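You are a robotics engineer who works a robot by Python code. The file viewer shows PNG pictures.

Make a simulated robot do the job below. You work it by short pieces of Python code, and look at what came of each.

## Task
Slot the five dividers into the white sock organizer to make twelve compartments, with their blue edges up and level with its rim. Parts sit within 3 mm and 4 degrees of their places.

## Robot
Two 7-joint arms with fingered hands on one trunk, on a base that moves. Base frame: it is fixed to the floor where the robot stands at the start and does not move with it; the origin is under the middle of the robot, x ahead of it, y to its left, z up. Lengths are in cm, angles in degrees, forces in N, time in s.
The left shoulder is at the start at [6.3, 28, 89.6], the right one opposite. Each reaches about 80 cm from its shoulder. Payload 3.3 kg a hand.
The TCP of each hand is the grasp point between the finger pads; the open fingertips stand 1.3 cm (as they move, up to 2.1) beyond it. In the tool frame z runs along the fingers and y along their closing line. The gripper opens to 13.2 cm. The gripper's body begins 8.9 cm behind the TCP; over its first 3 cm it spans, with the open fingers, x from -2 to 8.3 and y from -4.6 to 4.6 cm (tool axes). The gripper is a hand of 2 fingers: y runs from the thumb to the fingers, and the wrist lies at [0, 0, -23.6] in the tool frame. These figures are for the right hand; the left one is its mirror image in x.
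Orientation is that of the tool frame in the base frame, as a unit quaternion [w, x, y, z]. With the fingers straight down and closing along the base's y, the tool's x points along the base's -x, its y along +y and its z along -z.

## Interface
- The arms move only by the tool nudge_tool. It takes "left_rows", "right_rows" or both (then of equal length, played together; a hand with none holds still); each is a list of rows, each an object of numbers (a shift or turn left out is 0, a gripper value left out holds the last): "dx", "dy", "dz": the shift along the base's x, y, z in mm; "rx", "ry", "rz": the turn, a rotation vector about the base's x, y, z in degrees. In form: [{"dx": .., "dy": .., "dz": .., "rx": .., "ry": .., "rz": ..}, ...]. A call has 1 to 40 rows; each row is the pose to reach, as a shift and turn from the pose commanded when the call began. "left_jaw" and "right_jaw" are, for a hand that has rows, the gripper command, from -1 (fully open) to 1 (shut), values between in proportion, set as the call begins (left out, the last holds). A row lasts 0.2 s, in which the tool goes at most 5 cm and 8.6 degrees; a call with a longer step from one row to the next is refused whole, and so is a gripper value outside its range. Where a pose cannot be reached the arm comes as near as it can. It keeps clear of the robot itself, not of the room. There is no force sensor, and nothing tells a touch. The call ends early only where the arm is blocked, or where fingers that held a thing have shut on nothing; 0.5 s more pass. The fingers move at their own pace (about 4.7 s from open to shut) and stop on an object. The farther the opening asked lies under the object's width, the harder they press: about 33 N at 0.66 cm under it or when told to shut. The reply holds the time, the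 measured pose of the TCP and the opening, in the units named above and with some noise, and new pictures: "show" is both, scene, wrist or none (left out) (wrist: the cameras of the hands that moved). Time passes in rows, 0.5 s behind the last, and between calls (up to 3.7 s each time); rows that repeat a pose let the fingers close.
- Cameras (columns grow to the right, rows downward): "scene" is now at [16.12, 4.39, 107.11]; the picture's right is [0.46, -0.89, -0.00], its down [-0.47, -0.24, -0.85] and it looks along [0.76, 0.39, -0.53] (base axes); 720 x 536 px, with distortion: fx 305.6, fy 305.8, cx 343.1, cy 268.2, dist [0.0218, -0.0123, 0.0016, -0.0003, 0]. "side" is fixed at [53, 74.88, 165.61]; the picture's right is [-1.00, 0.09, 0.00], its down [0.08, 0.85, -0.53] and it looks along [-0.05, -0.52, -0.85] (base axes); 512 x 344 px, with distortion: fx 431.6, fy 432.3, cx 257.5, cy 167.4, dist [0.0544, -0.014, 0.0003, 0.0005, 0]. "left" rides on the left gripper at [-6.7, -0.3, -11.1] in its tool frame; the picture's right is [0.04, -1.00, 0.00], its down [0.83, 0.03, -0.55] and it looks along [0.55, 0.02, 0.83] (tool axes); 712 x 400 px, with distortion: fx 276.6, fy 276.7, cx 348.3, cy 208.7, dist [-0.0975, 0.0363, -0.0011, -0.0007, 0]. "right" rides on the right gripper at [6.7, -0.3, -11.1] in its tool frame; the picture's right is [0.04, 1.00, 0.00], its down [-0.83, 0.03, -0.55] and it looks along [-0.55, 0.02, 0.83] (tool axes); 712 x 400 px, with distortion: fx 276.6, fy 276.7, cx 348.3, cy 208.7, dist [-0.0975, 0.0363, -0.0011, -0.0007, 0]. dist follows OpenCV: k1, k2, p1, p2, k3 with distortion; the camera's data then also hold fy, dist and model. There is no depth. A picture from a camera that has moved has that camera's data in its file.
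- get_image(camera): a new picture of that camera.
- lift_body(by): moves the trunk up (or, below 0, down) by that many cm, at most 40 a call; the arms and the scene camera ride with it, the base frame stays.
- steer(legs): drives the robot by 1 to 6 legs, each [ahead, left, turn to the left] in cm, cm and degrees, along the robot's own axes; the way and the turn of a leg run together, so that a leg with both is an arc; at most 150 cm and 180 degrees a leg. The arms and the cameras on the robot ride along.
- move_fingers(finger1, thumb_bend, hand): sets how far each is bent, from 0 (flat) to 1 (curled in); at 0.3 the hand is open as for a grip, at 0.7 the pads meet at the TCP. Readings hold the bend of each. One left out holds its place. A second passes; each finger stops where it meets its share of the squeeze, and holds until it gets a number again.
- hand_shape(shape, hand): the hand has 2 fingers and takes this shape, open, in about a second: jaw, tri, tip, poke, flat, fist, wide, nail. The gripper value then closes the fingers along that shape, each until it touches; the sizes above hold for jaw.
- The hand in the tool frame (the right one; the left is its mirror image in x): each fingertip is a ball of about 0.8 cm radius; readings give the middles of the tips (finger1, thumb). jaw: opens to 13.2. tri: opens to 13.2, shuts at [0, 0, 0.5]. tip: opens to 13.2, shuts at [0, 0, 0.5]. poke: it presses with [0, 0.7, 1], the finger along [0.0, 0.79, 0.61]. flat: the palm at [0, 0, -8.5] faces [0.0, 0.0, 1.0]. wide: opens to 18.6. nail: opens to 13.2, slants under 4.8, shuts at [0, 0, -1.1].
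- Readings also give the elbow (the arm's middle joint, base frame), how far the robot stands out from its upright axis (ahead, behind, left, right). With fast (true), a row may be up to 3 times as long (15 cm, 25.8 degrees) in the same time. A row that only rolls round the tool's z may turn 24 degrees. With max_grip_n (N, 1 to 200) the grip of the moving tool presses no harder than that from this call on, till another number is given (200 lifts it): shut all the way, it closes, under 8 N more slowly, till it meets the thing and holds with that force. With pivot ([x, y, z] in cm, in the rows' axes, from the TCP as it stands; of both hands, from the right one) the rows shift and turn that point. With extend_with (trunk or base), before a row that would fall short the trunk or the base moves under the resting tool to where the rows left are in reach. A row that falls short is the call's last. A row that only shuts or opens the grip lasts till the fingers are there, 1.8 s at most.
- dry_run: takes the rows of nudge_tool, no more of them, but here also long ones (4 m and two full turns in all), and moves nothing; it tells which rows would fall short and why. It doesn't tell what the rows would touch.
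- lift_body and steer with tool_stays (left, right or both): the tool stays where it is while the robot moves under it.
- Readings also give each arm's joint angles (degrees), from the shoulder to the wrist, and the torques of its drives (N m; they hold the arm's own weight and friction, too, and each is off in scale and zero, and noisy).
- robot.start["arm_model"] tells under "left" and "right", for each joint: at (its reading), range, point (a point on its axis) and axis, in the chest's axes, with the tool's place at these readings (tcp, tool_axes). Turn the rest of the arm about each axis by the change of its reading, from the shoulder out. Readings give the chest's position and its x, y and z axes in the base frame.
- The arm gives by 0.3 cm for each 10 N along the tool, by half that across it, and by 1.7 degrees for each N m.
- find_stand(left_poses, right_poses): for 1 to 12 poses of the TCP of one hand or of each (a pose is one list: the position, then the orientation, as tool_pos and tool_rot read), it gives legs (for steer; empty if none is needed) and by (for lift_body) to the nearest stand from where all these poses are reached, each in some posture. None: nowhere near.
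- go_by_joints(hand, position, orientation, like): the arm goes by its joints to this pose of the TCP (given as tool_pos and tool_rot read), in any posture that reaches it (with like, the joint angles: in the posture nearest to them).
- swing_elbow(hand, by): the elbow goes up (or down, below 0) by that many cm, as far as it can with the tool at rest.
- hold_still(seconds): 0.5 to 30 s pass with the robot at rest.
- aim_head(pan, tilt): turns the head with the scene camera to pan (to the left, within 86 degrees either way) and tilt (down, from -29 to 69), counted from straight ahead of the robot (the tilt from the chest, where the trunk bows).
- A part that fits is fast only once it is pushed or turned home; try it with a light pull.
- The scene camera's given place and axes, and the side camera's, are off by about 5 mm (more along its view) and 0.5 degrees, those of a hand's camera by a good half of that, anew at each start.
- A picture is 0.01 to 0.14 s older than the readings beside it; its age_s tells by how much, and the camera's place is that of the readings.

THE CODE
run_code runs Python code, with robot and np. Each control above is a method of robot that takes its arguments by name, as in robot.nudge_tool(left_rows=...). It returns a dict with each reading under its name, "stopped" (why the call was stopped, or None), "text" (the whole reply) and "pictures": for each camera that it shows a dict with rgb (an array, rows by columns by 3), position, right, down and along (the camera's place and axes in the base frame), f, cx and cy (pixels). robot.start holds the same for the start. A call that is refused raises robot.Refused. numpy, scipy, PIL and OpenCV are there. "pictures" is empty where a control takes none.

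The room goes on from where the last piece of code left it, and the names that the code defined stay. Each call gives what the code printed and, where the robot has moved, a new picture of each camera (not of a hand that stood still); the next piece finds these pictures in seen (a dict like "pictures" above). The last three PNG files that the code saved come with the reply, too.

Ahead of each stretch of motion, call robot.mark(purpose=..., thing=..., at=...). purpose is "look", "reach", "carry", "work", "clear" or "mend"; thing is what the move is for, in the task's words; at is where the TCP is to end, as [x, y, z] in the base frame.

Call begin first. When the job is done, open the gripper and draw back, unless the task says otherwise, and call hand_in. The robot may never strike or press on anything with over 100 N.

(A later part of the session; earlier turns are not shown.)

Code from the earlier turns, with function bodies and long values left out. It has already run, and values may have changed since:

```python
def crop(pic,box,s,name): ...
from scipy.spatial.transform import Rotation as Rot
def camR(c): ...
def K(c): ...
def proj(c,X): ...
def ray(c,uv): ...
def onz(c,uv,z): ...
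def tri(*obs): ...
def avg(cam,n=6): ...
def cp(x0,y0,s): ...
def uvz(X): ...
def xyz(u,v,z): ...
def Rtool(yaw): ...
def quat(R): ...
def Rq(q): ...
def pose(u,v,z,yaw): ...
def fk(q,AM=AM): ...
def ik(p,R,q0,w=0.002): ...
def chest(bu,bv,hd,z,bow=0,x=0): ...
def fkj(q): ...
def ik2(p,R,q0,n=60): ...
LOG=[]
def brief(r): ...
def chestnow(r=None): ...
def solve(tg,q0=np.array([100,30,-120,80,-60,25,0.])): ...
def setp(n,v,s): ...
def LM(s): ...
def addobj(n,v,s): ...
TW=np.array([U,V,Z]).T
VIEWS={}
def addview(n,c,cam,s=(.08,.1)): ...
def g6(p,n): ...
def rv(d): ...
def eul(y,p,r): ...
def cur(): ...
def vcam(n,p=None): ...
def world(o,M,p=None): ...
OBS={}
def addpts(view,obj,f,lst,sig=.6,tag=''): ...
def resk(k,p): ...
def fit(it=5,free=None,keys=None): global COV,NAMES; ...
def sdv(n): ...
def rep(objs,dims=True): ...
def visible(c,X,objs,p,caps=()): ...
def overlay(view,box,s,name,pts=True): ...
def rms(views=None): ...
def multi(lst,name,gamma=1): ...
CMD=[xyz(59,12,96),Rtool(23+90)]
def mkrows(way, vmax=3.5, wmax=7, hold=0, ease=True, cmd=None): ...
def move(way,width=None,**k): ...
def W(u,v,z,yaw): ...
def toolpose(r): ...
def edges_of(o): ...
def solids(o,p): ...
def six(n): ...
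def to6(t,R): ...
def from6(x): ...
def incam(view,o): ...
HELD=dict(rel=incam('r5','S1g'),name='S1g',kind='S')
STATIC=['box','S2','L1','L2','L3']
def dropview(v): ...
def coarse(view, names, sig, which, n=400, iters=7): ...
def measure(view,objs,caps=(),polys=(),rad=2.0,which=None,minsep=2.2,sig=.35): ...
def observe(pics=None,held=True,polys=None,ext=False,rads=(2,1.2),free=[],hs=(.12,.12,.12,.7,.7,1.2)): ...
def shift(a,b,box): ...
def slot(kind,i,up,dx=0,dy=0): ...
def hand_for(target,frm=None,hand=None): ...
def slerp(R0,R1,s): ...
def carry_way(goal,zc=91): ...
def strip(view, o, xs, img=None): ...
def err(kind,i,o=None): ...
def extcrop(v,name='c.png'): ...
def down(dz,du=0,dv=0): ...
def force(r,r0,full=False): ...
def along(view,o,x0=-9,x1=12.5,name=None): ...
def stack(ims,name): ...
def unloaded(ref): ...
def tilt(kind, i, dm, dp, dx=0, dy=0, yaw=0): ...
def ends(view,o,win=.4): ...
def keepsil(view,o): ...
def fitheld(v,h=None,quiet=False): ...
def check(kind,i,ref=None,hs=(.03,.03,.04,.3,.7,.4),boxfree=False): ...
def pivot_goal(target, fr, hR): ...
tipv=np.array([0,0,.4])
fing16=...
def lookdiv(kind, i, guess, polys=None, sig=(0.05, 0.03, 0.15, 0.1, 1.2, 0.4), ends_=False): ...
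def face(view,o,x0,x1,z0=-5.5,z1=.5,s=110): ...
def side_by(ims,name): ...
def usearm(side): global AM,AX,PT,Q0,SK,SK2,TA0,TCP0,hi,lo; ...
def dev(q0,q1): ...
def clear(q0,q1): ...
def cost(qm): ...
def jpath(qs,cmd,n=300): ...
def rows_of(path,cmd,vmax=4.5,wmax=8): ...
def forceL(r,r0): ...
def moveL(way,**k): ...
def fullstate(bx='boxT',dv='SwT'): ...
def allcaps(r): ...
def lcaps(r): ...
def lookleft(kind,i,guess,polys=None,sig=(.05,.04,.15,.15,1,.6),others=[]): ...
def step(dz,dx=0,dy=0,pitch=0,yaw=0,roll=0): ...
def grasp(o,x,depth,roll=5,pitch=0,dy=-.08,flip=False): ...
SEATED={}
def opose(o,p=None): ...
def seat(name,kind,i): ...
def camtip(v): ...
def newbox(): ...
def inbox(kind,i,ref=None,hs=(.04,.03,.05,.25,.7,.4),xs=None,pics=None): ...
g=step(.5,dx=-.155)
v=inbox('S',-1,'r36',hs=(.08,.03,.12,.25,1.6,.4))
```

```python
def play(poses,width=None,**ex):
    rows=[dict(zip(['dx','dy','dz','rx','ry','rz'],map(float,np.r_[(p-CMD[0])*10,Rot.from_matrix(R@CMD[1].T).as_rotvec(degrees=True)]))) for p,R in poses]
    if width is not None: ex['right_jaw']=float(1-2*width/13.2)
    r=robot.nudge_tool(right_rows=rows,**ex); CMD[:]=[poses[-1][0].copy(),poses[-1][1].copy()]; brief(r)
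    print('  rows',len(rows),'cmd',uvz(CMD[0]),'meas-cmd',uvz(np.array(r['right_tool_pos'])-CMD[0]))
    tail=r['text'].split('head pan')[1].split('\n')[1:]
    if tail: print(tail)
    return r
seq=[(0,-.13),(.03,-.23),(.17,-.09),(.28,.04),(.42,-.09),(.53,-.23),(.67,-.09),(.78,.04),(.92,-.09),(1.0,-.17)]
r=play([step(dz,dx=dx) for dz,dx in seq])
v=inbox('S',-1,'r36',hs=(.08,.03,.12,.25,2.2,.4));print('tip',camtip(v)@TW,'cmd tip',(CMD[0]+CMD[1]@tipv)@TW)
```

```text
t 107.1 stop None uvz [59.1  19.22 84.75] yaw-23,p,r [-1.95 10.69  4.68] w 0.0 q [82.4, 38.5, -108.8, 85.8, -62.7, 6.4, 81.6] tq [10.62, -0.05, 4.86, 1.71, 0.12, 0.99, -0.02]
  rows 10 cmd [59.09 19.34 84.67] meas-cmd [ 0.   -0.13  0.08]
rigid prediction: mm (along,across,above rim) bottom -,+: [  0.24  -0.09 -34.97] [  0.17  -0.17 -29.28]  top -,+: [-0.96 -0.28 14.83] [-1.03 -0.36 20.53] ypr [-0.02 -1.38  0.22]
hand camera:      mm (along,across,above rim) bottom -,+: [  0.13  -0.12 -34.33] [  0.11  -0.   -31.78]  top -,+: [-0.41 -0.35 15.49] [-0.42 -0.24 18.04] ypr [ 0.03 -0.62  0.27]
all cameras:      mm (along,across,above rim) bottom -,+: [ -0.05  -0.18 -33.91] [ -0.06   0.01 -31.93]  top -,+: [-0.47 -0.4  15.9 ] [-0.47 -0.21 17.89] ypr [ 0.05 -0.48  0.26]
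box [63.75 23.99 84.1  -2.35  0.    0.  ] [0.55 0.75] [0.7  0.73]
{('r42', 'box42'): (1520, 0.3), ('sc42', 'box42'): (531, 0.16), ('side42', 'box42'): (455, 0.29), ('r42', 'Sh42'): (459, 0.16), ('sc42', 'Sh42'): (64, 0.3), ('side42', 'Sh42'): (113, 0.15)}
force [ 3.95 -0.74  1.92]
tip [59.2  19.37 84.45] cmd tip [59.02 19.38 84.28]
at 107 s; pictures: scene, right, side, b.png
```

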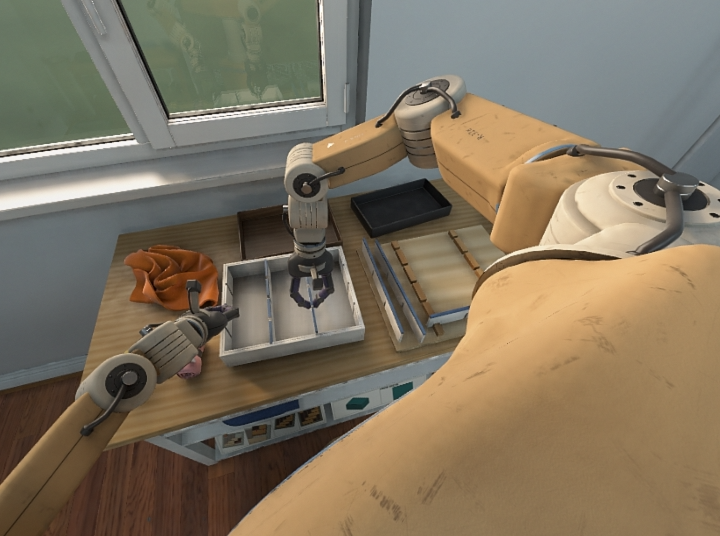

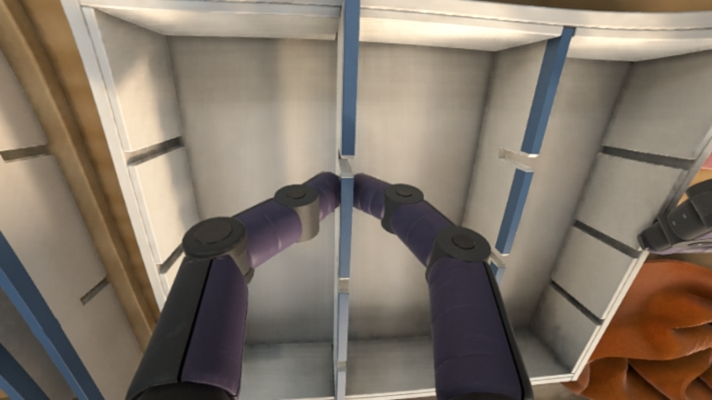

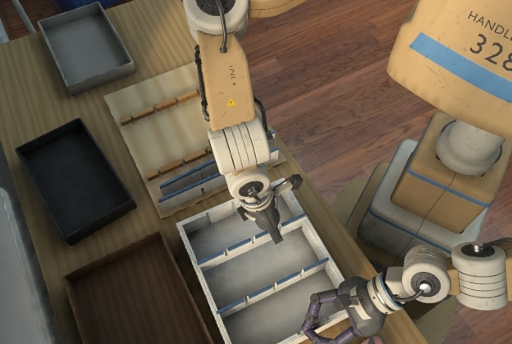

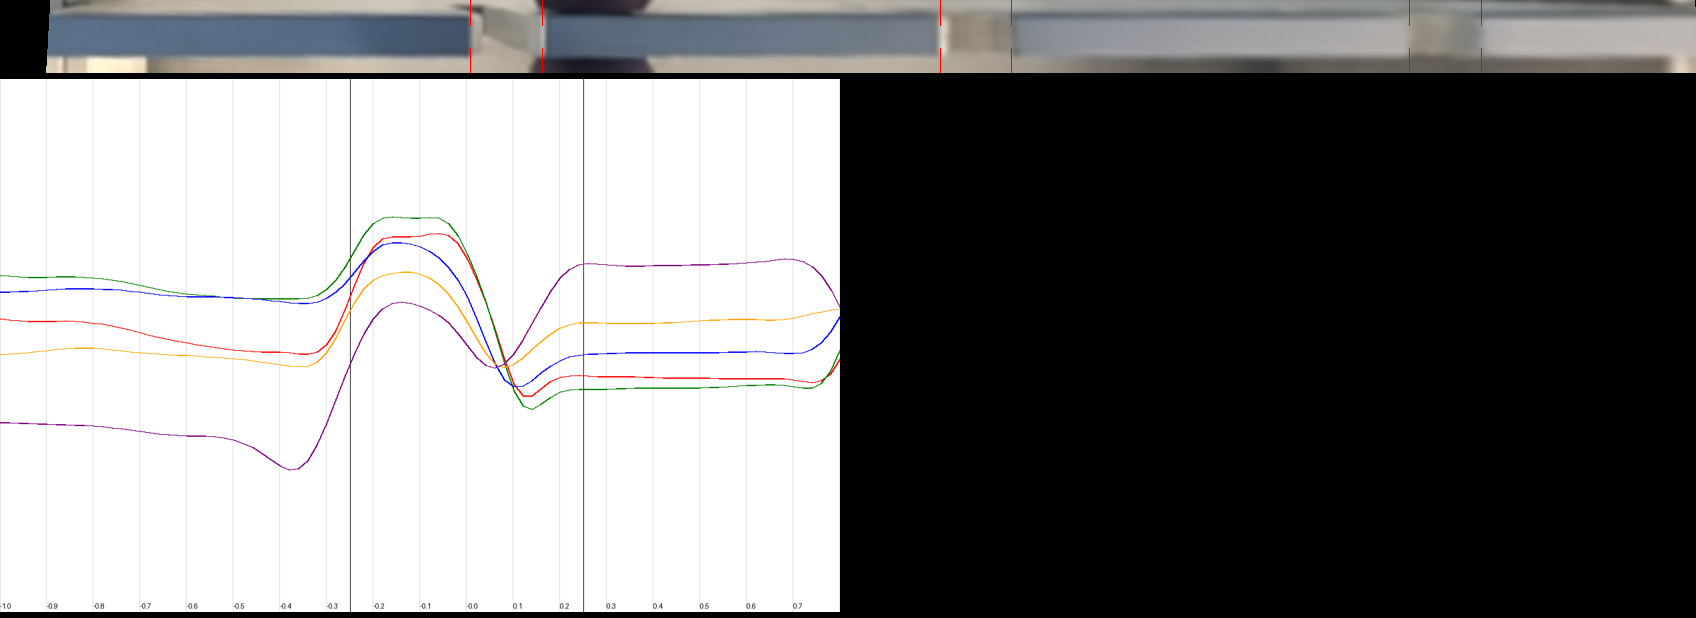

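```python
def wig(D,c=0,A=.13,per=.25,first=1,dy=0,pitch=0):
    n=max(1,int(round(D/per))); per=D/n; out=[]
    for k in range(n):
        s=first*(-1)**k
        out+= [(per*(k+.4),c+s*A),(per*(k+1),c)]
    return [step(dz,dx=dx,dy=dy*min(1,(j+1)/2),pitch=pitch*min(1,(j+1)/2)) for j,(dz,dx) in enumerate(out)]
ps=wig(1.8,c=.08,A=.125,per=.3,first=1)
robot.mark(purpose='work',thing='second short divider',at=[float(x) for x in ps[-1][0]])
r=play(ps)
v=inbox('S',-1,'r36',hs=(.08,.03,.12,.25,2.2,.4));print('tip',camtip(v)@TW,'cmd tip',(CMD[0]+CMD[1]@tipv)@TW)
```

```text
t 109.8 stop None uvz [59.22 19.36 83.04] yaw-23,p,r [-1.84 10.69  4.69] w 0.0 q [80.0, 37.5, -109.2, 83.1, -60.9, 5.9, 79.9] tq [10.1, 0.48, 4.01, 1.29, -0.26, 0.49, -0.04]
  rows 12 cmd [59.17 19.34 82.87] meas-cmd [0.05 0.02 0.17]
rigid prediction: mm (along,across,above rim) bottom -,+: [  0.06  -0.15 -51.45] [  0.05   0.01 -49.07]  top -,+: [-0.44 -0.39 -1.63] [-0.45 -0.23  0.74] ypr [ 0.04 -0.58  0.27]
hand camera:      mm (along,across,above rim) bottom -,+: [  0.07  -0.34 -51.01] [  0.06  -0.2  -49.21]  top -,+: [-0.31 -0.27 -1.19] [-0.32 -0.13  0.61] ypr [ 0.03 -0.44 -0.08]
all cameras:      mm (along,across,above rim) bottom -,+: [  0.01  -0.32 -50.89] [  0.    -0.14 -49.29]  top -,+: [-0.33 -0.29 -1.07] [-0.34 -0.11  0.53] ypr [ 0.04 -0.39 -0.03]
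box [63.75 23.99 84.1  -2.34  0.    0.  ] [0.45 0.76] [0.62 0.64]
{('r43', 'box43'): (1285, 0.33), ('sc43', 'box43'): (526, 0.16), ('side43', 'box43'): (457, 0.3), ('r43', 'Sh43'): (274, 0.16), ('sc43', 'Sh43'): (41, 0.3), ('side43', 'Sh43'): (51, 0.15)}
force [2.62 0.6  4.03]
tip [59.21 19.37 82.71] cmd tip [59.1  19.38 82.48]
at 110 s; pictures: scene, right, side, b.png
```

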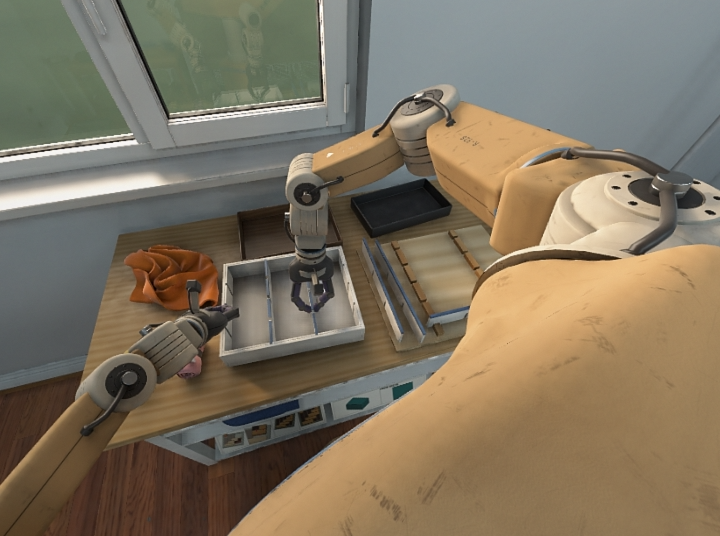

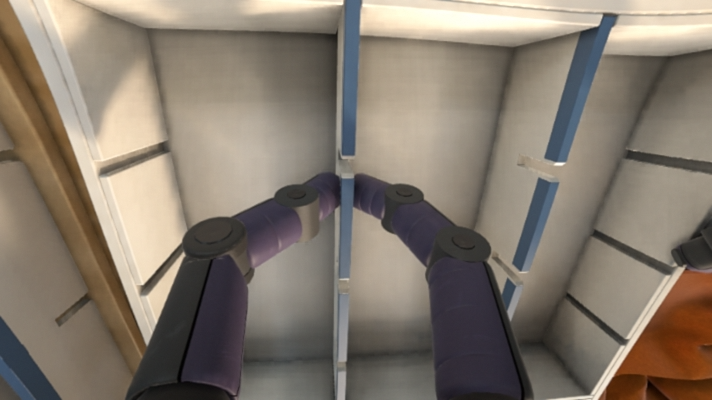

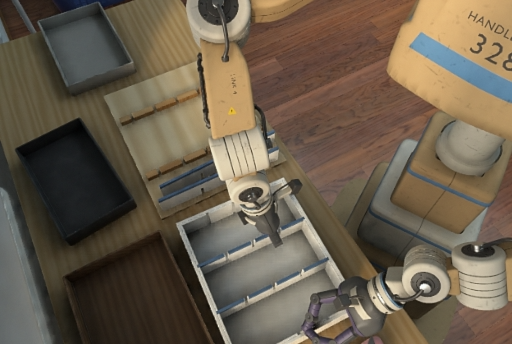

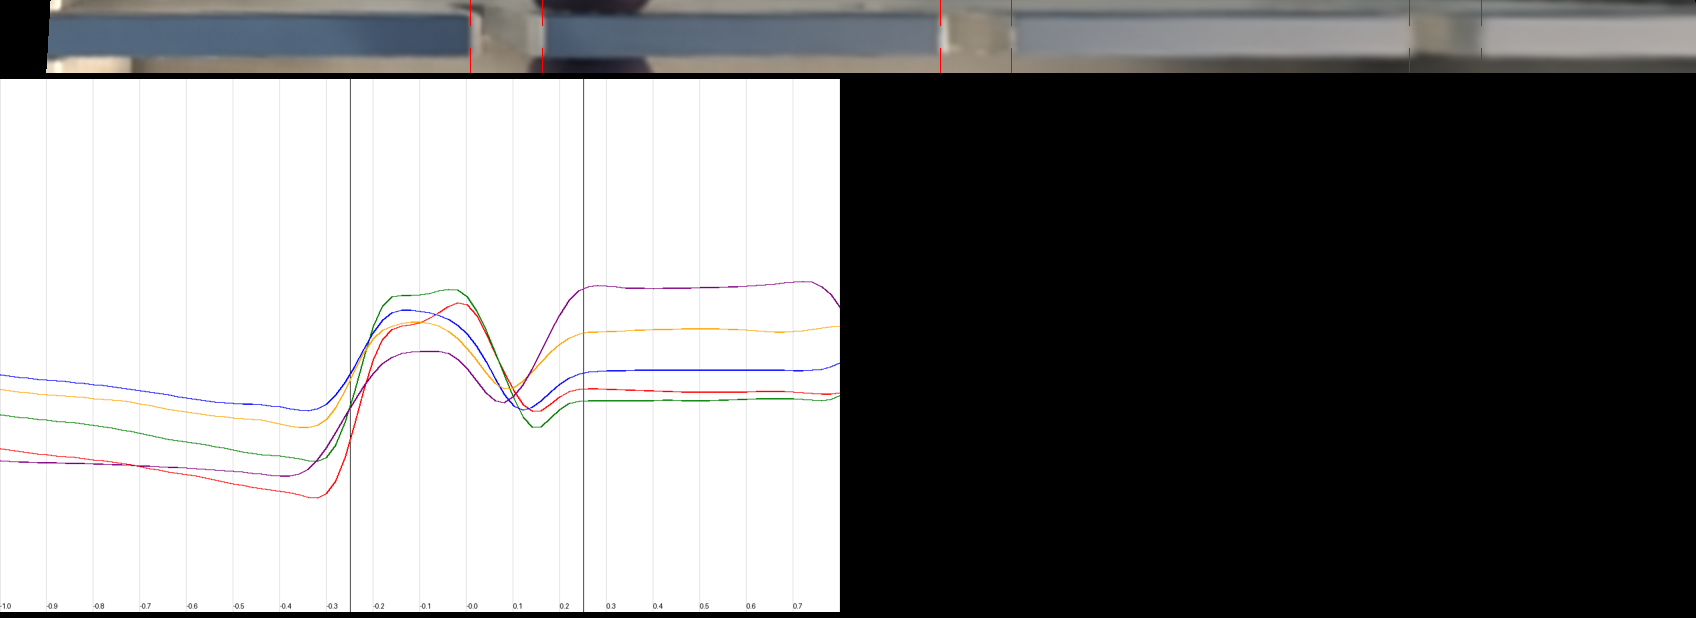

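```python
print(STATIC,SEATED)
def dry(way,**k):
    r=robot.dry_run(right_rows=mkrows(way,**k)); print(r['text'][:600])
for pit in (0,8):
    G=grasp('L1',0,1.3,pitch=pit); pre=(G[0]+[0,0,3.4],G[1])
    way=[step(-3.0),(CMD[0]+[0,0,5.5]+(pre[0]-CMD[0])*[.1,.1,0],slerp(CMD[1],pre[1],.1)),(pre[0]+[0,0,2]-(pre[0]-CMD[0])*[.1,.1,0],slerp(CMD[1],pre[1],.92)),pre]
    up=hand_for(slot('L',1,6.5),opose('L1'),G); home=hand_for(slot('L',1,0),opose('L1'),G)
    print(pit,uvz(G[0]),uvz(up[0]),uvz(home[0]))
    dry(way+[G,(G[0]+[0,0,8],G[1]),(up[0]+[0,0,1.5],up[1]),home],vmax=5,wmax=10)
```

```text
['box43', 'L1', 'L2', 'L3', 'Sin1'] {'Sin1': ('S', 1)}
0 [ 50.15 -20.22  83.21] [69.73 23.75 89.7 ] [69.73 23.75 83.2 ]
every row is in reach
right fingertips at the last pose, as now bent (base frame): [[54.1, 48.8, 82.8], [55.5, 49.3, 82.8]]
8 [ 50.15 -20.17  83.21] [69.73 23.8  89.69] [69.73 23.8  83.19]
right hand would fall short: row 16, 21, 22, 23, 24, 25, 26 (row 16: joint 5 at its end (1 is at the shoulder); short by 2.1 cm and 0.0 degrees; another posture of the arm reaches the last pose; with extend_with the robot looks for a place from which the rows are in reach)
right fingertips at the last pose, as now bent (base frame): [[54.1, 48.8, 82.8], [55.5, 49.3, 82.8]]
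at 110 s; pictures: scene, side
```

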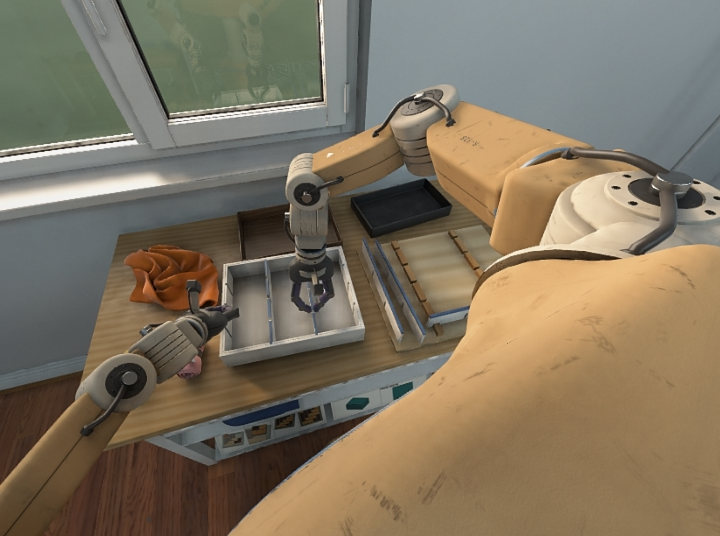

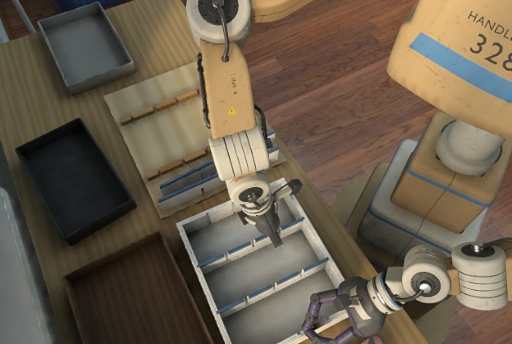

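```python
print([ (j['range']) for j in robot.start['arm_model']['right']['joints']] if 'joints' in robot.start['arm_model']['right'] else robot.start['arm_model']['right'])
for pit,du,x in ((0,2,0),(3,0,0),(0,4,0),(3,2,2)):
    G=grasp('L1',x,1.3,pitch=pit); pre=(G[0]+[0,0,3.4],G[1])
    way=[step(-3.0),(CMD[0]+[0,0,5.5]+(pre[0]-CMD[0])*[.1,.1,0],slerp(CMD[1],pre[1],.1)),(pre[0]+[0,0,2]-(pre[0]-CMD[0])*[.1,.1,0],slerp(CMD[1],pre[1],.92)),pre]
    up=hand_for(slot('L',1,6.5,dx=du),opose('L1'),G); home=hand_for(slot('L',1,0,dx=du),opose('L1'),G)
    print(pit,du,x)
    dry(way+[G,(G[0]+[0,0,8],G[1]),(up[0]+[0,0,1.5],up[1]),home],vmax=5,wmax=10)
```

```text
{'at': [166.55, -18.17, -119.29, 49.28, 48.42, 108.67, -161.72], 'range': [[-66.0, 170.0], [-23.0, 147.0], [-147.0, 147.0], [2.0, 144.0], [-84.0, 84.0], [-115.0, 115.0], [-172.0, 172.0]], 'point': [[1.71, -21.55, 0.02], [1.71, -28.16, 0.01], [3.61, -25.45, 8.09], [9.23, -16.77, 25.89], [17.95, -1.18, 34.88], [15.41, 5.18, 36.66], [16.59, 5.19, 31.28]], 'axis': [[0.0003, -1.0, -0.0015], [0.9733, 0.0007, -0.2295], [0.2179, 0.3105, 0.9253], [-0.884, 0.4645, 0.0524], [-0.1046, -0.3058, 0.9463], [-0.9275, -0.3134, -0.2038], [0.214, 0.0019, -0.9768]], 'slides': [False, False, False, False, False, False, False], 'tcp': [20.47, 5.23, 13.57], 'tool_axes': [[-0.9768, 0.0003, -0.214], [-0.0001, 1.0, 0.0019], [0.214, 0.0019, -0.9768]]}
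0 2 0
every row is in reach
right fingertips at the last pose, as now bent (base frame): [[56.0, 49.5, 82.8], [57.4, 50.0, 82.8]]
3 0 0
every row is in reach
right fingertips at the last pose, as now bent (base frame): [[54.1, 48.8, 82.8], [55.5, 49.3, 82.8]]
0 4 0
right hand would fall short: row 24, 25, 26 (row 24: joint 3 at its end (1 is at the shoulder); short by 1.2 cm and 0.0 degrees; another posture of the arm reaches the last pose; with extend_with the robot looks for a place from which the rows are in reach)
right fingertips at the last pose, as now bent (base frame): [[57.9, 50.2, 82.8], [59.3, 50.8, 82.8]]
3 2 2
right hand would fall short: row 24, 25, 26 (row 24: joint 3 at its end (1 is at the shoulder); short by 2.1 cm and 0.0 degrees; another posture of the arm reaches the last pose; with extend_with the robot looks for a place from which the rows are in reach)
right fingertips at the last pose, as now bent (base frame): [[55.3, 51.4, 82.8], [56.7, 51.9, 82.8]]
at 110 s; pictures: scene, side
```

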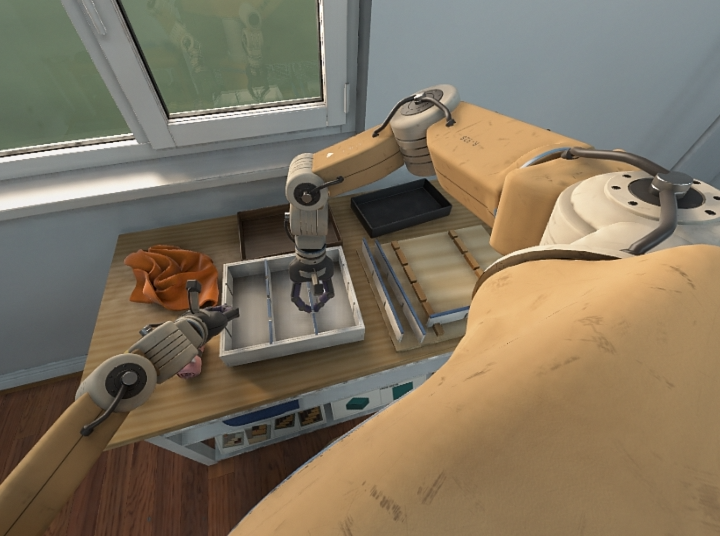

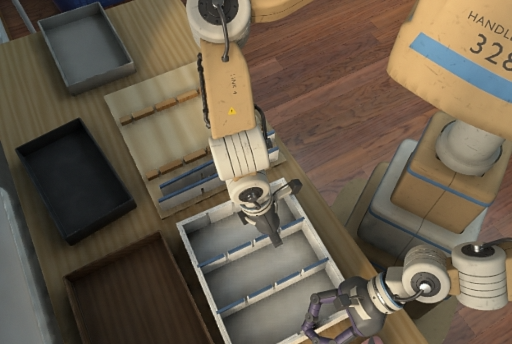

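```python
from scipy.optimize import least_squares
RNG=np.array(robot.start['arm_model']['right']['range'])
def iks(pose,q3s=range(-147,-40,15),r=None):
    r=r or LOG[-1];cR=np.array(r['chest axes']).T;cp=np.array(r['chest position']);P=cR.T@(pose[0]-cp);Rt=cR.T@pose[1];out=[]
    for q3 in q3s:
        best=None
        for q7 in(-100,0,100):
            def f(x):
                q=np.r_[x[:2],q3,x[2:]];p,R,_,_=fkj(q);return np.r_[p-P,Rot.from_matrix(R@Rt.T).as_rotvec(degrees=True)*.3]
            s=least_squares(f,[80,37,83,-60,6,q7])
            q=np.r_[s.x[:2],q3,s.x[2:]];q=(q+180)%360-180
            if s.cost<1e-4:
                m=np.minimum(q-RNG[:,0],RNG[:,1]-q).min()
                if best is None or m>best[0]: best=(m,q)
        if best: print('  ',np.round(best[1]),'margin',round(best[0]))
print('now');iks(tuple(CMD),[-109])
for flip in(False,True):
    G=grasp('L1',0,1.3,flip=flip);print('flip',flip,'pick');iks(G,range(-140,-10,20))
    print('far slot up');iks(hand_for(slot('L',1,6.5),opose('L1'),G),range(-140,-10,20))
```

```text
now
   [  79.   37. -109.   82.  -61.    6.   79.] margin 23
flip False pick
   [  76.  105. -120.  106.  -51.   -5.  -60.] margin 27
   [  47.  102. -100.  107.  -41.   -3.  -57.] margin 37
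   [ 20. 102. -80. 108. -34.  -1. -54.] margin 36
   [ -9. 105. -60. 109. -24.   0. -50.] margin 35
far slot up
   [  96.   14. -140.   53.  -51.   36.   -8.] margin 7
   [  89.   14. -120.   41.  -70.   26.  -26.] margin 14
   [  83.   10. -100.   21.  -83.   11.  -44.] margin 1
   [ 78.  10. -40.   3. -82. -46. -70.] margin 1
   [ 72.  12. -20.  12. -83. -65. -70.] margin 1
flip True pick
   [  66.  110. -120.  115.  -32.  -14.  117.] margin 27
   [  33.  106. -100.  115.  -19.  -13.  122.] margin 29
   [  3. 106. -80. 116.  -8. -12. 125.] margin 28
   [-29. 110. -60. 116.   5. -12. 130.] margin 28
   [ 82.  53. -40. -89. -49.  10. -22.] margin -91
   [ 40.  39. -20. -68. 133. 152. 180.] margin -70
far slot up
   [ 101.   17. -140.   72.  -48.   18. -177.] margin -5
   [  94.   22. -120.   67.  -63.    8.  172.] margin 0
   [  85.   24. -100.   62.  -75.   -4.  162.] margin 9
   [ 77.  24. -80.  57. -85. -17. 155.] margin -1
   [ 70.  22. -60.  51. -92. -33. 148.] margin -8
   [ 64.  18. -40.  46. -98. -50. 143.] margin -14
   [  61.   14.  -20.   41. -102.  -69.  138.] margin -18
at 110 s; pictures: none, as the robot has not moved
```

```python
def move(way,width=None,wait=0,**k):
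    ex={a:k.pop(a) for a in ['max_grip_n'] if a in k}
    rows=[dict(dx=0.)]*wait+mkrows(way,**k)
    if width is not None: ex['right_jaw']=float(1-2*width/13.2)
    r=robot.nudge_tool(right_rows=rows,**ex); CMD[:]=[way[-1][0].copy(),way[-1][1].copy()]; brief(r)
    print('  rows',len(rows),'cmd',uvz(CMD[0]),'meas-cmd',uvz(np.array(r['right_tool_pos'])-CMD[0]),'tips',r['right_fingertips'],'chest',r['chest position'])
    tail=r['text'].split('head pan')[1].split('\n')[1:]
    if tail: print(tail)
    return r
G=grasp('L1',0,1.3,pitch=2); pre=(G[0]+[0,0,3.4],G[1])
robot.mark(purpose='clear',thing='second short divider',at=[float(x) for x in CMD[0]])
r=move([tuple(CMD)],width=2.0)
seat('Sin2','S',-1)
way=[step(-3.2),(CMD[0]+[0,0,5.5]+(pre[0]-CMD[0])*[.1,.1,0],slerp(CMD[1],pre[1],.1)),(pre[0]+[0,0,1.8]-(pre[0]-CMD[0])*[.1,.1,0],slerp(CMD[1],pre[1],.92)),pre]
robot.mark(purpose='reach',thing='first long divider',at=[float(x) for x in G[0]])
r=move(way,vmax=3.8,wmax=7.5)
x=g6(cur(),'L1');addobj('L1b',x,[.15,.15,.05,.3,.05,1.5]);STATIC[STATIC.index('L1')]='L1b'
v=observe(held=False,polys=fing16,free=six('L1b'));print(x,g6(cur(),'L1b'),'tip',camtip(v)@TW,'cmd tip',(CMD[0]+CMD[1]@tipv)@TW)
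overlay(v,(0,0,712,400),2,'a.png')
```

```text
t 110.9 stop None uvz [59.16 19.34 82.94] yaw-23,p,r [-1.97 10.74  4.46] w 2.11 q [79.9, 37.4, -109.3, 83.0, -60.8, 5.9, 79.8] tq [13.19, 0.64, 4.94, 0.29, 0.08, 0.15, -0.03]
  rows 1 cmd [59.17 19.34 82.87] meas-cmd [-0.01  0.    0.07] tips [[0.0, 1.85, 0.45], [-0.02, -1.85, 0.54]] chest [3.03, 26.5, 127.88]
t 114.6 stop None uvz [ 49.9 -20.3  86.5] yaw-23,p,r [90.69  1.89  5.2 ] w 2.11 q [85.1, 109.8, -116.1, 111.5, -65.4, -8.5, -59.2] tq [-0.4, 1.44, 4.73, 0.57, -0.25, -0.09, 0.03]
  rows 16 cmd [ 50.15 -20.21  86.61] meas-cmd [-0.25 -0.09 -0.11] tips [[0.0, 1.85, 0.45], [-0.1, -1.89, 0.37]] chest [3.1, 26.33, 128.05]
coarse [0.6  0.69]
vr44 [ 0.12  0.03  0.02 -0.04  0.06 -0.05]
{('r44', 'box43'): (10, 0.29), ('r44', 'L1b'): (369, 0.18), ('r44', 'L2'): (507, 0.15), ('r44', 'L3'): (377, 0.15)}
[ 50.04 -20.22  84.12  90.4   -0.     0.07] [ 50.01 -20.2   84.11  90.24   0.    -0.2 ] tip [ 49.75 -20.19  86.24] cmd tip [ 50.12 -20.22  86.22]
at 115 s; pictures: scene, right, side, a.png
```

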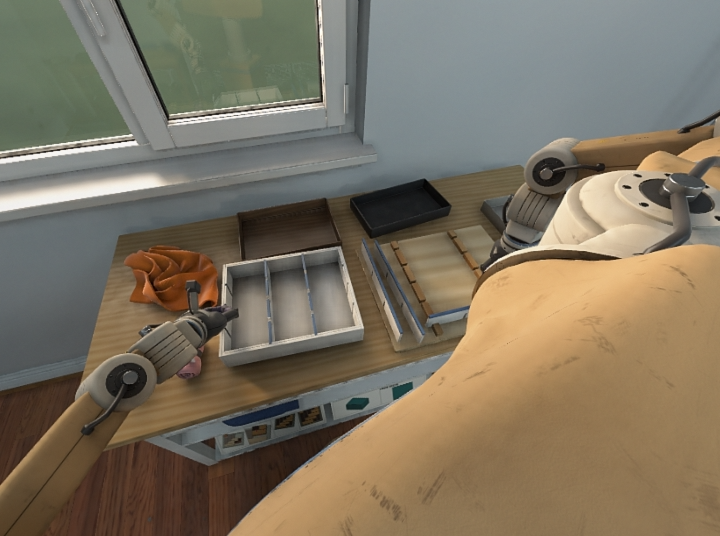

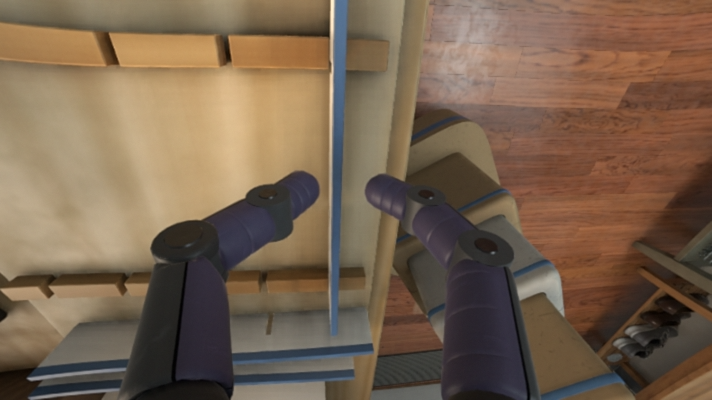

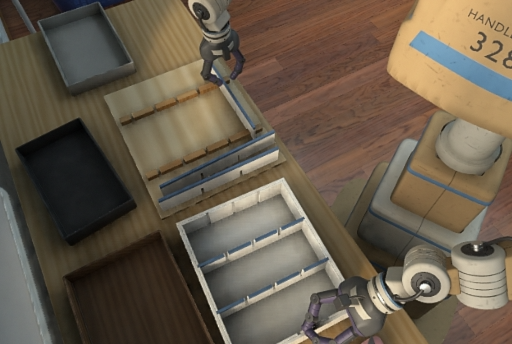

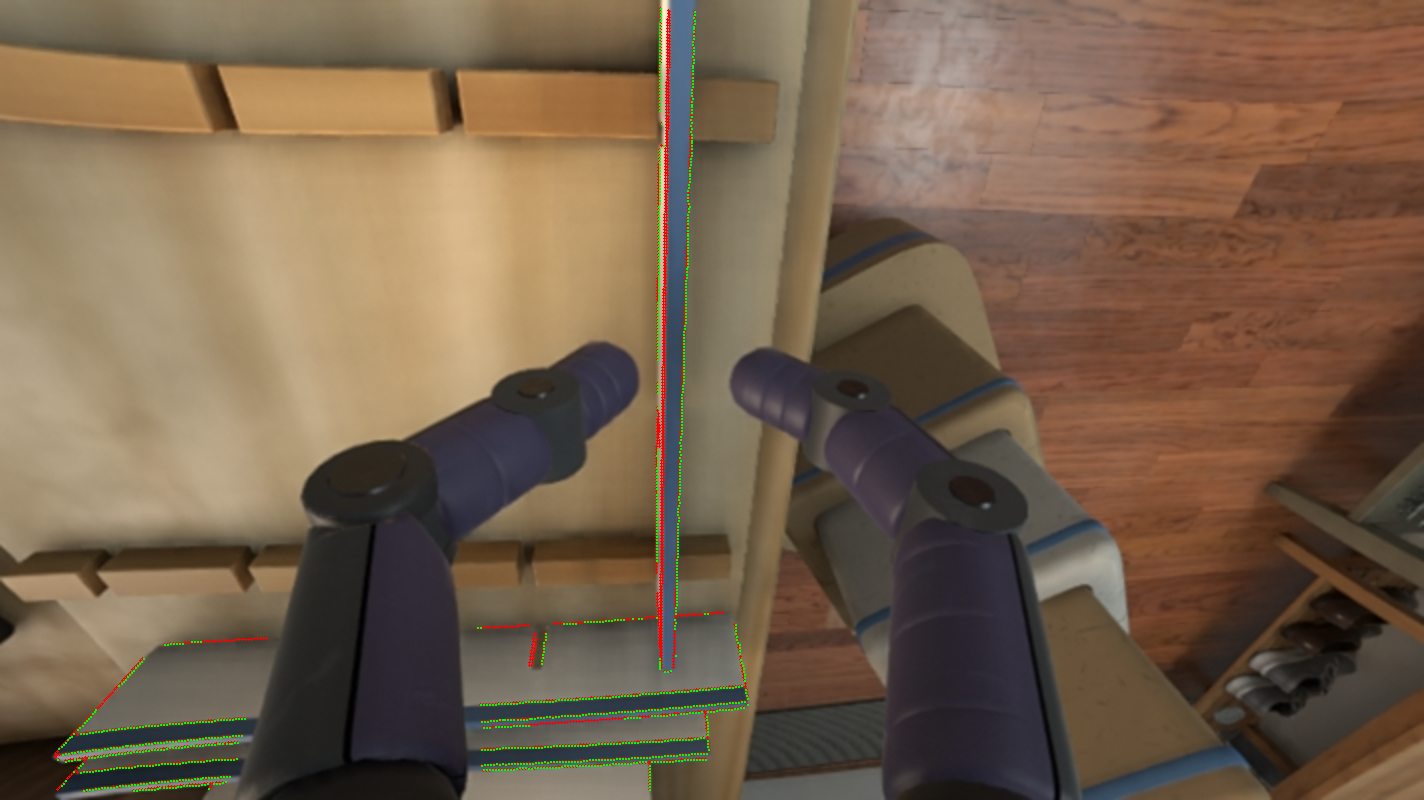

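```python
r=robot.get_image(camera='right'); print(list(r.keys())); print(r['text'][:800])
v=observe(held=False,polys=fing16,free=six('L1b'));print(g6(cur(),'L1b'),'tip',camtip(v)@TW,'cmd tip',(CMD[0]+CMD[1]@tipv)@TW)
```

```text
['stopped', 'text', 'taken', 'pictures']
taken
coarse [0.57 0.69]
vr45 [ 0.12  0.03  0.02 -0.04  0.06 -0.05]
{('r45', 'box43'): (10, 0.23), ('r45', 'L1b'): (368, 0.17), ('r45', 'L2'): (508, 0.15), ('r45', 'L3'): (379, 0.15)}
[ 50.01 -20.2   84.11  90.24   0.    -0.21] tip [ 49.75 -20.19  86.24] cmd tip [ 50.12 -20.22  86.22]
at 115 s; pictures: none, as the robot has not moved
```

```python
G=grasp('L1b',0,1.3,pitch=2);G=(G[0]+TW@[.22,0,0],G[1])
r=move([(G[0]+[0,0,2.2],G[1]),G],vmax=1.3)
v=observe(held=False,polys=fing16);print('tip',camtip(v)@TW,'want',(grasp('L1b',0,1.3,pitch=2)[0]+G[1]@tipv)@TW); rel0=incam(v,'L1b'); vpre=v
```

```text
t 116.0 stop None uvz [ 50.23 -20.19  83.16] yaw-23,p,r [90.7   2.08  5.07] w 2.11 q [83.7, 104.4, -124.8, 107.0, -54.9, -8.9, -59.4] tq [0.13, 1.4, 3.84, 0.52, -0.16, -0.09, -0.02]
  rows 5 cmd [ 50.34 -20.19  83.21] meas-cmd [-0.11 -0.   -0.05] tips [[0.0, 1.85, 0.45], [-0.1, -1.89, 0.37]] chest [3.11, 26.34, 128.05]
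coarse [0.54 0.65]
vr46 [ 0.09  0.08  0.06 -0.01  0.12 -0.06]
{('r46', 'L1b'): (450, 0.17), ('r46', 'L2'): (276, 0.15), ('r46', 'L3'): (2, 0.16)}
tip [ 50.03 -20.03  82.87] want [ 50.09 -20.2   82.81]
at 116 s; pictures: scene, right, side
```

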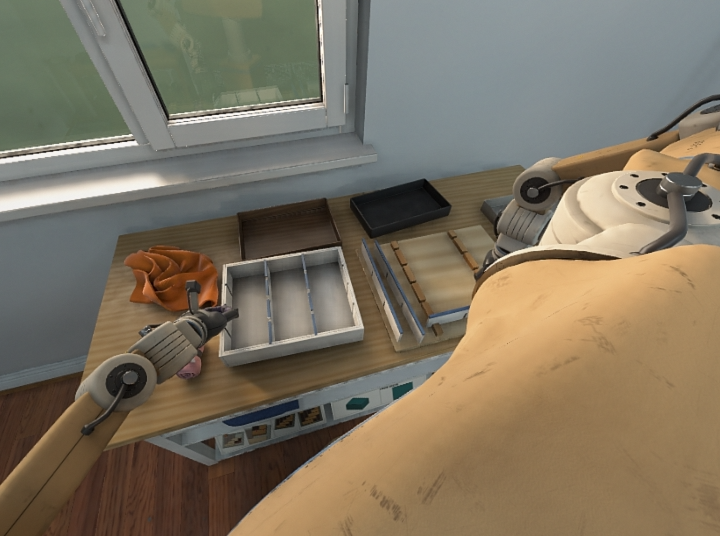

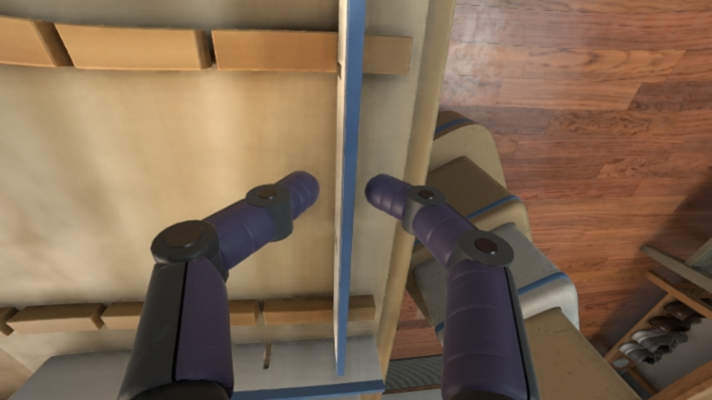

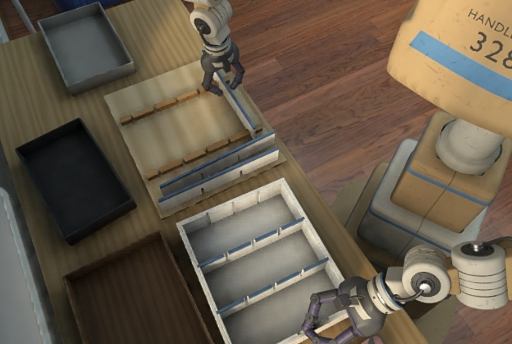

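```python
r=move([tuple(CMD)],width=0,max_grip_n=25)
Gn=grasp('L1b',0.1,1.3,pitch=2)
STATIC.remove('L1b');HELD.update(rel=rel0,kind='L')
goal=hand_for(slot('L',1,6.2),opose('L1b'),Gn)
way=carry_way(goal);dr=robot.dry_run(right_rows=mkrows(way));print(dr['text'][:200])
v=observe(hs=(.12,.05,.1,.4,1,1.2))
```

```text
t 117.5 stop None uvz [ 50.22 -20.2   83.16] yaw-23,p,r [90.7   2.08  5.07] w 0.17 q [83.7, 104.5, -124.8, 107.0, -54.9, -8.9, -59.4] tq [0.61, 1.19, 3.83, 0.5, -0.15, -0.07, 0.02]
  rows 1 cmd [ 50.34 -20.19  83.21] meas-cmd [-0.12 -0.01 -0.05] tips [[-0.03, 0.7, 0.52], [-0.04, -0.75, 0.39]] chest [3.11, 26.34, 128.05]
every row is in reach
right fingertips at the last pose, as now bent (base frame): [[54.2, 48.9, 89.0], [55.6, 49.5, 88.9]]
coarse [0.51 0.53]
coarse [0.38 0.81]
Lh47 [ 50.17 -20.37  83.99  90.19  -1.08   1.37] +- [0.02 0.06 0.18 0.06 0.81 0.14]
in hand [-0.28  0.04  0.83] [-0.13 -3.15 -3.63]
vr47 [ 0.1   0.05  0.06  0.04  0.11 -0.05]
{('r47', 'L2'): (272, 0.15), ('r47', 'Lh47'): (398, 0.18)}
at 118 s; pictures: scene, right, side
```

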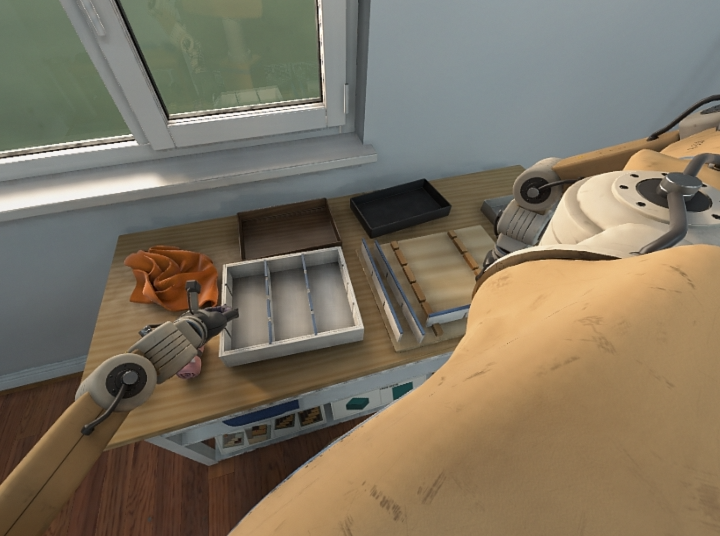

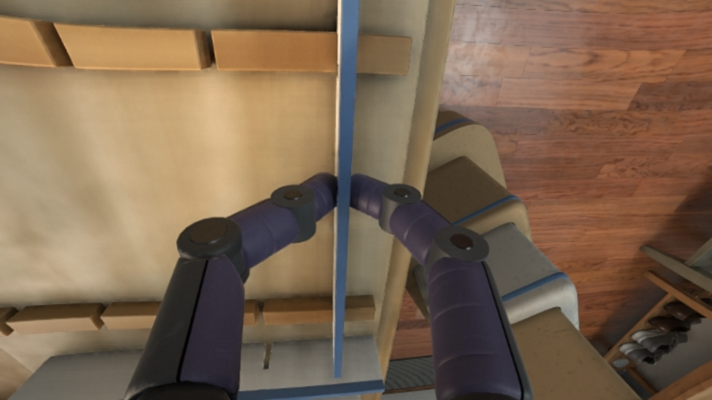

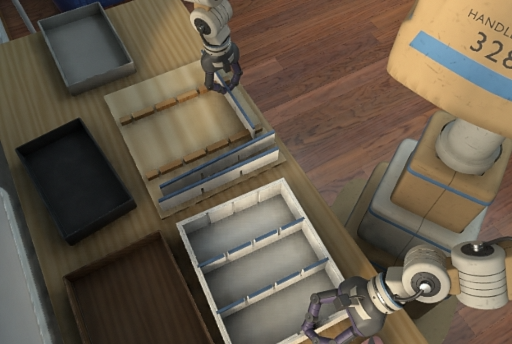

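```python
def regrip_fit(v,o):
    h=HELD['name'];x=g6(cur(),o);along_u=abs(x[3])<45
    addobj(h,x,[.03 if along_u else .3,.3 if along_u else .03,.03,1,.05,3]);fit(4,six(h),[k for k in OBS if k[1]==h]);HELD.update(rel=incam(v,h));print(g6(cur(),h));rms([v])
regrip_fit(v,'L1b')
robot.mark(purpose='carry',thing='first long divider',at=[float(x) for x in hand_for(slot('L',1,0),opose('L1b'),Gn)[0]])
r=move(way)
v=inbox('L',1,hs=(.05,.04,.05,.3,1,1.2))
overlay(v,(0,0,712,400),2,'a.png')
```

```text
[ 50.18 -20.21  84.11  90.27   0.     1.48]
{('r47', 'L2'): (272, 0.15), ('r47', 'Lh47'): (398, 0.23)}
t 122.5 stop None uvz [69.68 23.85 89.44] yaw-23,p,r [87.49  2.13  5.08] w 0.17 q [88.5, 11.4, -122.3, 36.8, -71.6, 28.0, -26.8] tq [16.28, 0.05, 2.13, -2.27, -0.14, 0.14, 0.0]
  rows 18 cmd [69.73 23.86 89.4 ] meas-cmd [-0.05 -0.01  0.04] tips [[-0.03, 0.7, 0.52], [-0.04, -0.75, 0.39]] chest [3.18, 26.64, 127.83]
rigid prediction: mm (along,across,above rim) bottom -,+: [-0.57  2.62 11.52] [-0.57  1.23 12.04]  top -,+: [-0.66  1.15 61.32] [-0.67 -0.24 61.84] ypr [-0.27 -0.1   1.69]
hand camera:      mm (along,across,above rim) bottom -,+: [-0.57  2.13 13.07] [-0.58  1.01 13.3 ]  top -,+: [-0.62  0.96 62.88] [-0.62 -0.16 63.11] ypr [-0.22 -0.04  1.35]
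all cameras:      mm (along,across,above rim) bottom -,+: [-0.22  2.18 12.05] [-0.22  1.05 13.14]  top -,+: [-0.41  1.05 61.86] [-0.41 -0.08 62.95] ypr [-0.22 -0.21  1.3 ]
box [63.77 23.98 84.1  -2.33 -0.    0.  ] [0.64 0.74] [0.9  0.91]
{('r48', 'box48'): (1001, 0.36), ('sc48', 'box48'): (436, 0.16), ('side48', 'box48'): (385, 0.3), ('r48', 'Lh48'): (383, 0.16), ('sc48', 'Lh48'): (158, 0.15), ('side48', 'Lh48'): (57, 0.28)}
at 122 s; pictures: scene, right, side, a.png
```

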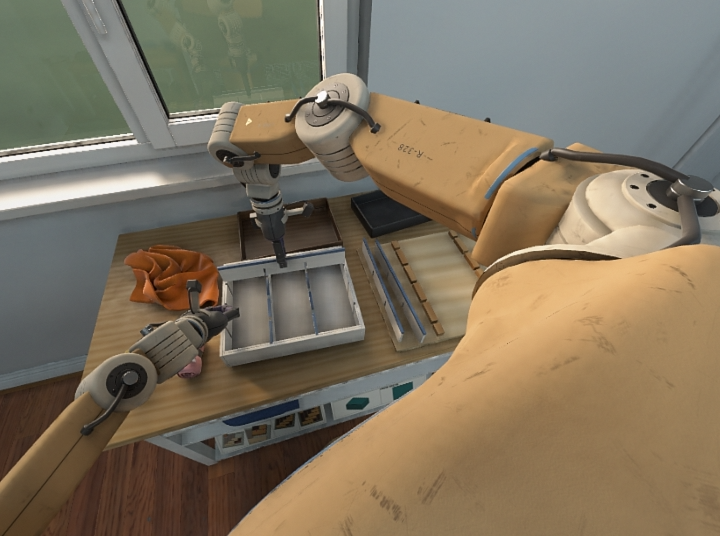

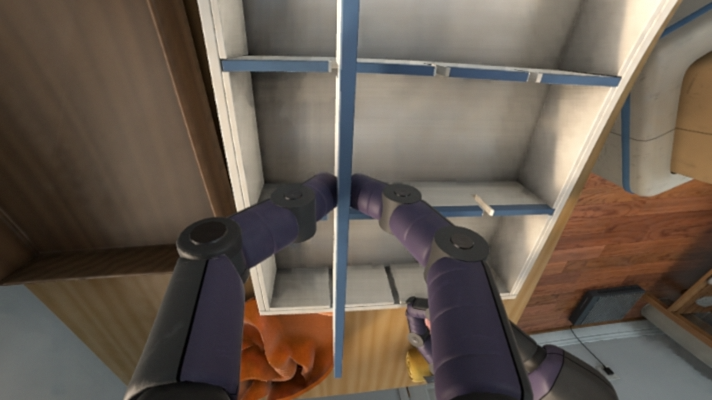

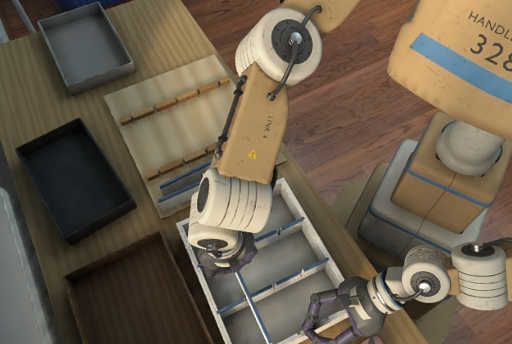

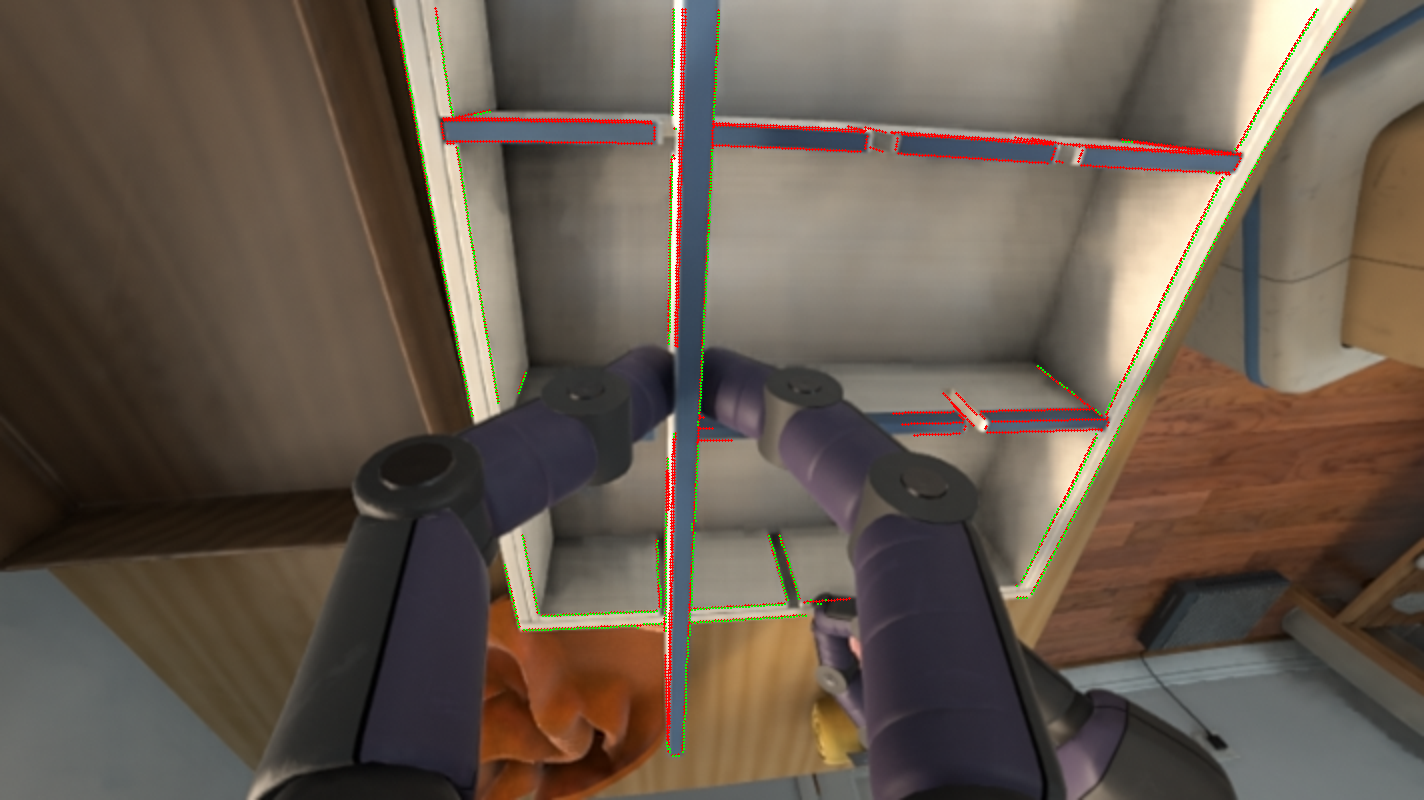

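```python
w,h=lookleft('L',1,opose(HELD['name']),others=['Sin1','Sin2'],sig=(.05,.05,.08,.15,.4,.6))
overlay(w,(0,0,712,400),2,'a.png'); overlay('sc48',(205,235,375,375),7,'c.png'); overlay('side48',(165,170,365,344),6,'d.png')
```

```text
[0.52 0.75]
[0.7  0.86]
{('l49', 'box48'): (353, 0.88), ('l49', 'Sin1'): (679, 0.28), ('l49', 'Sin2'): (418, 0.3), ('l49', 'Ll49'): (241, 0.15)}
mm (along,across,above rim) bottom -,+: [ 0.43 -0.79 10.74] [ 0.4   2.75 13.16]  top -,+: [ 0.04 -2.49 60.53] [ 0.01  1.05 62.95] ypr [ 0.7  -0.47  1.95]
at 122 s; pictures: a.png, c.png, d.png
```

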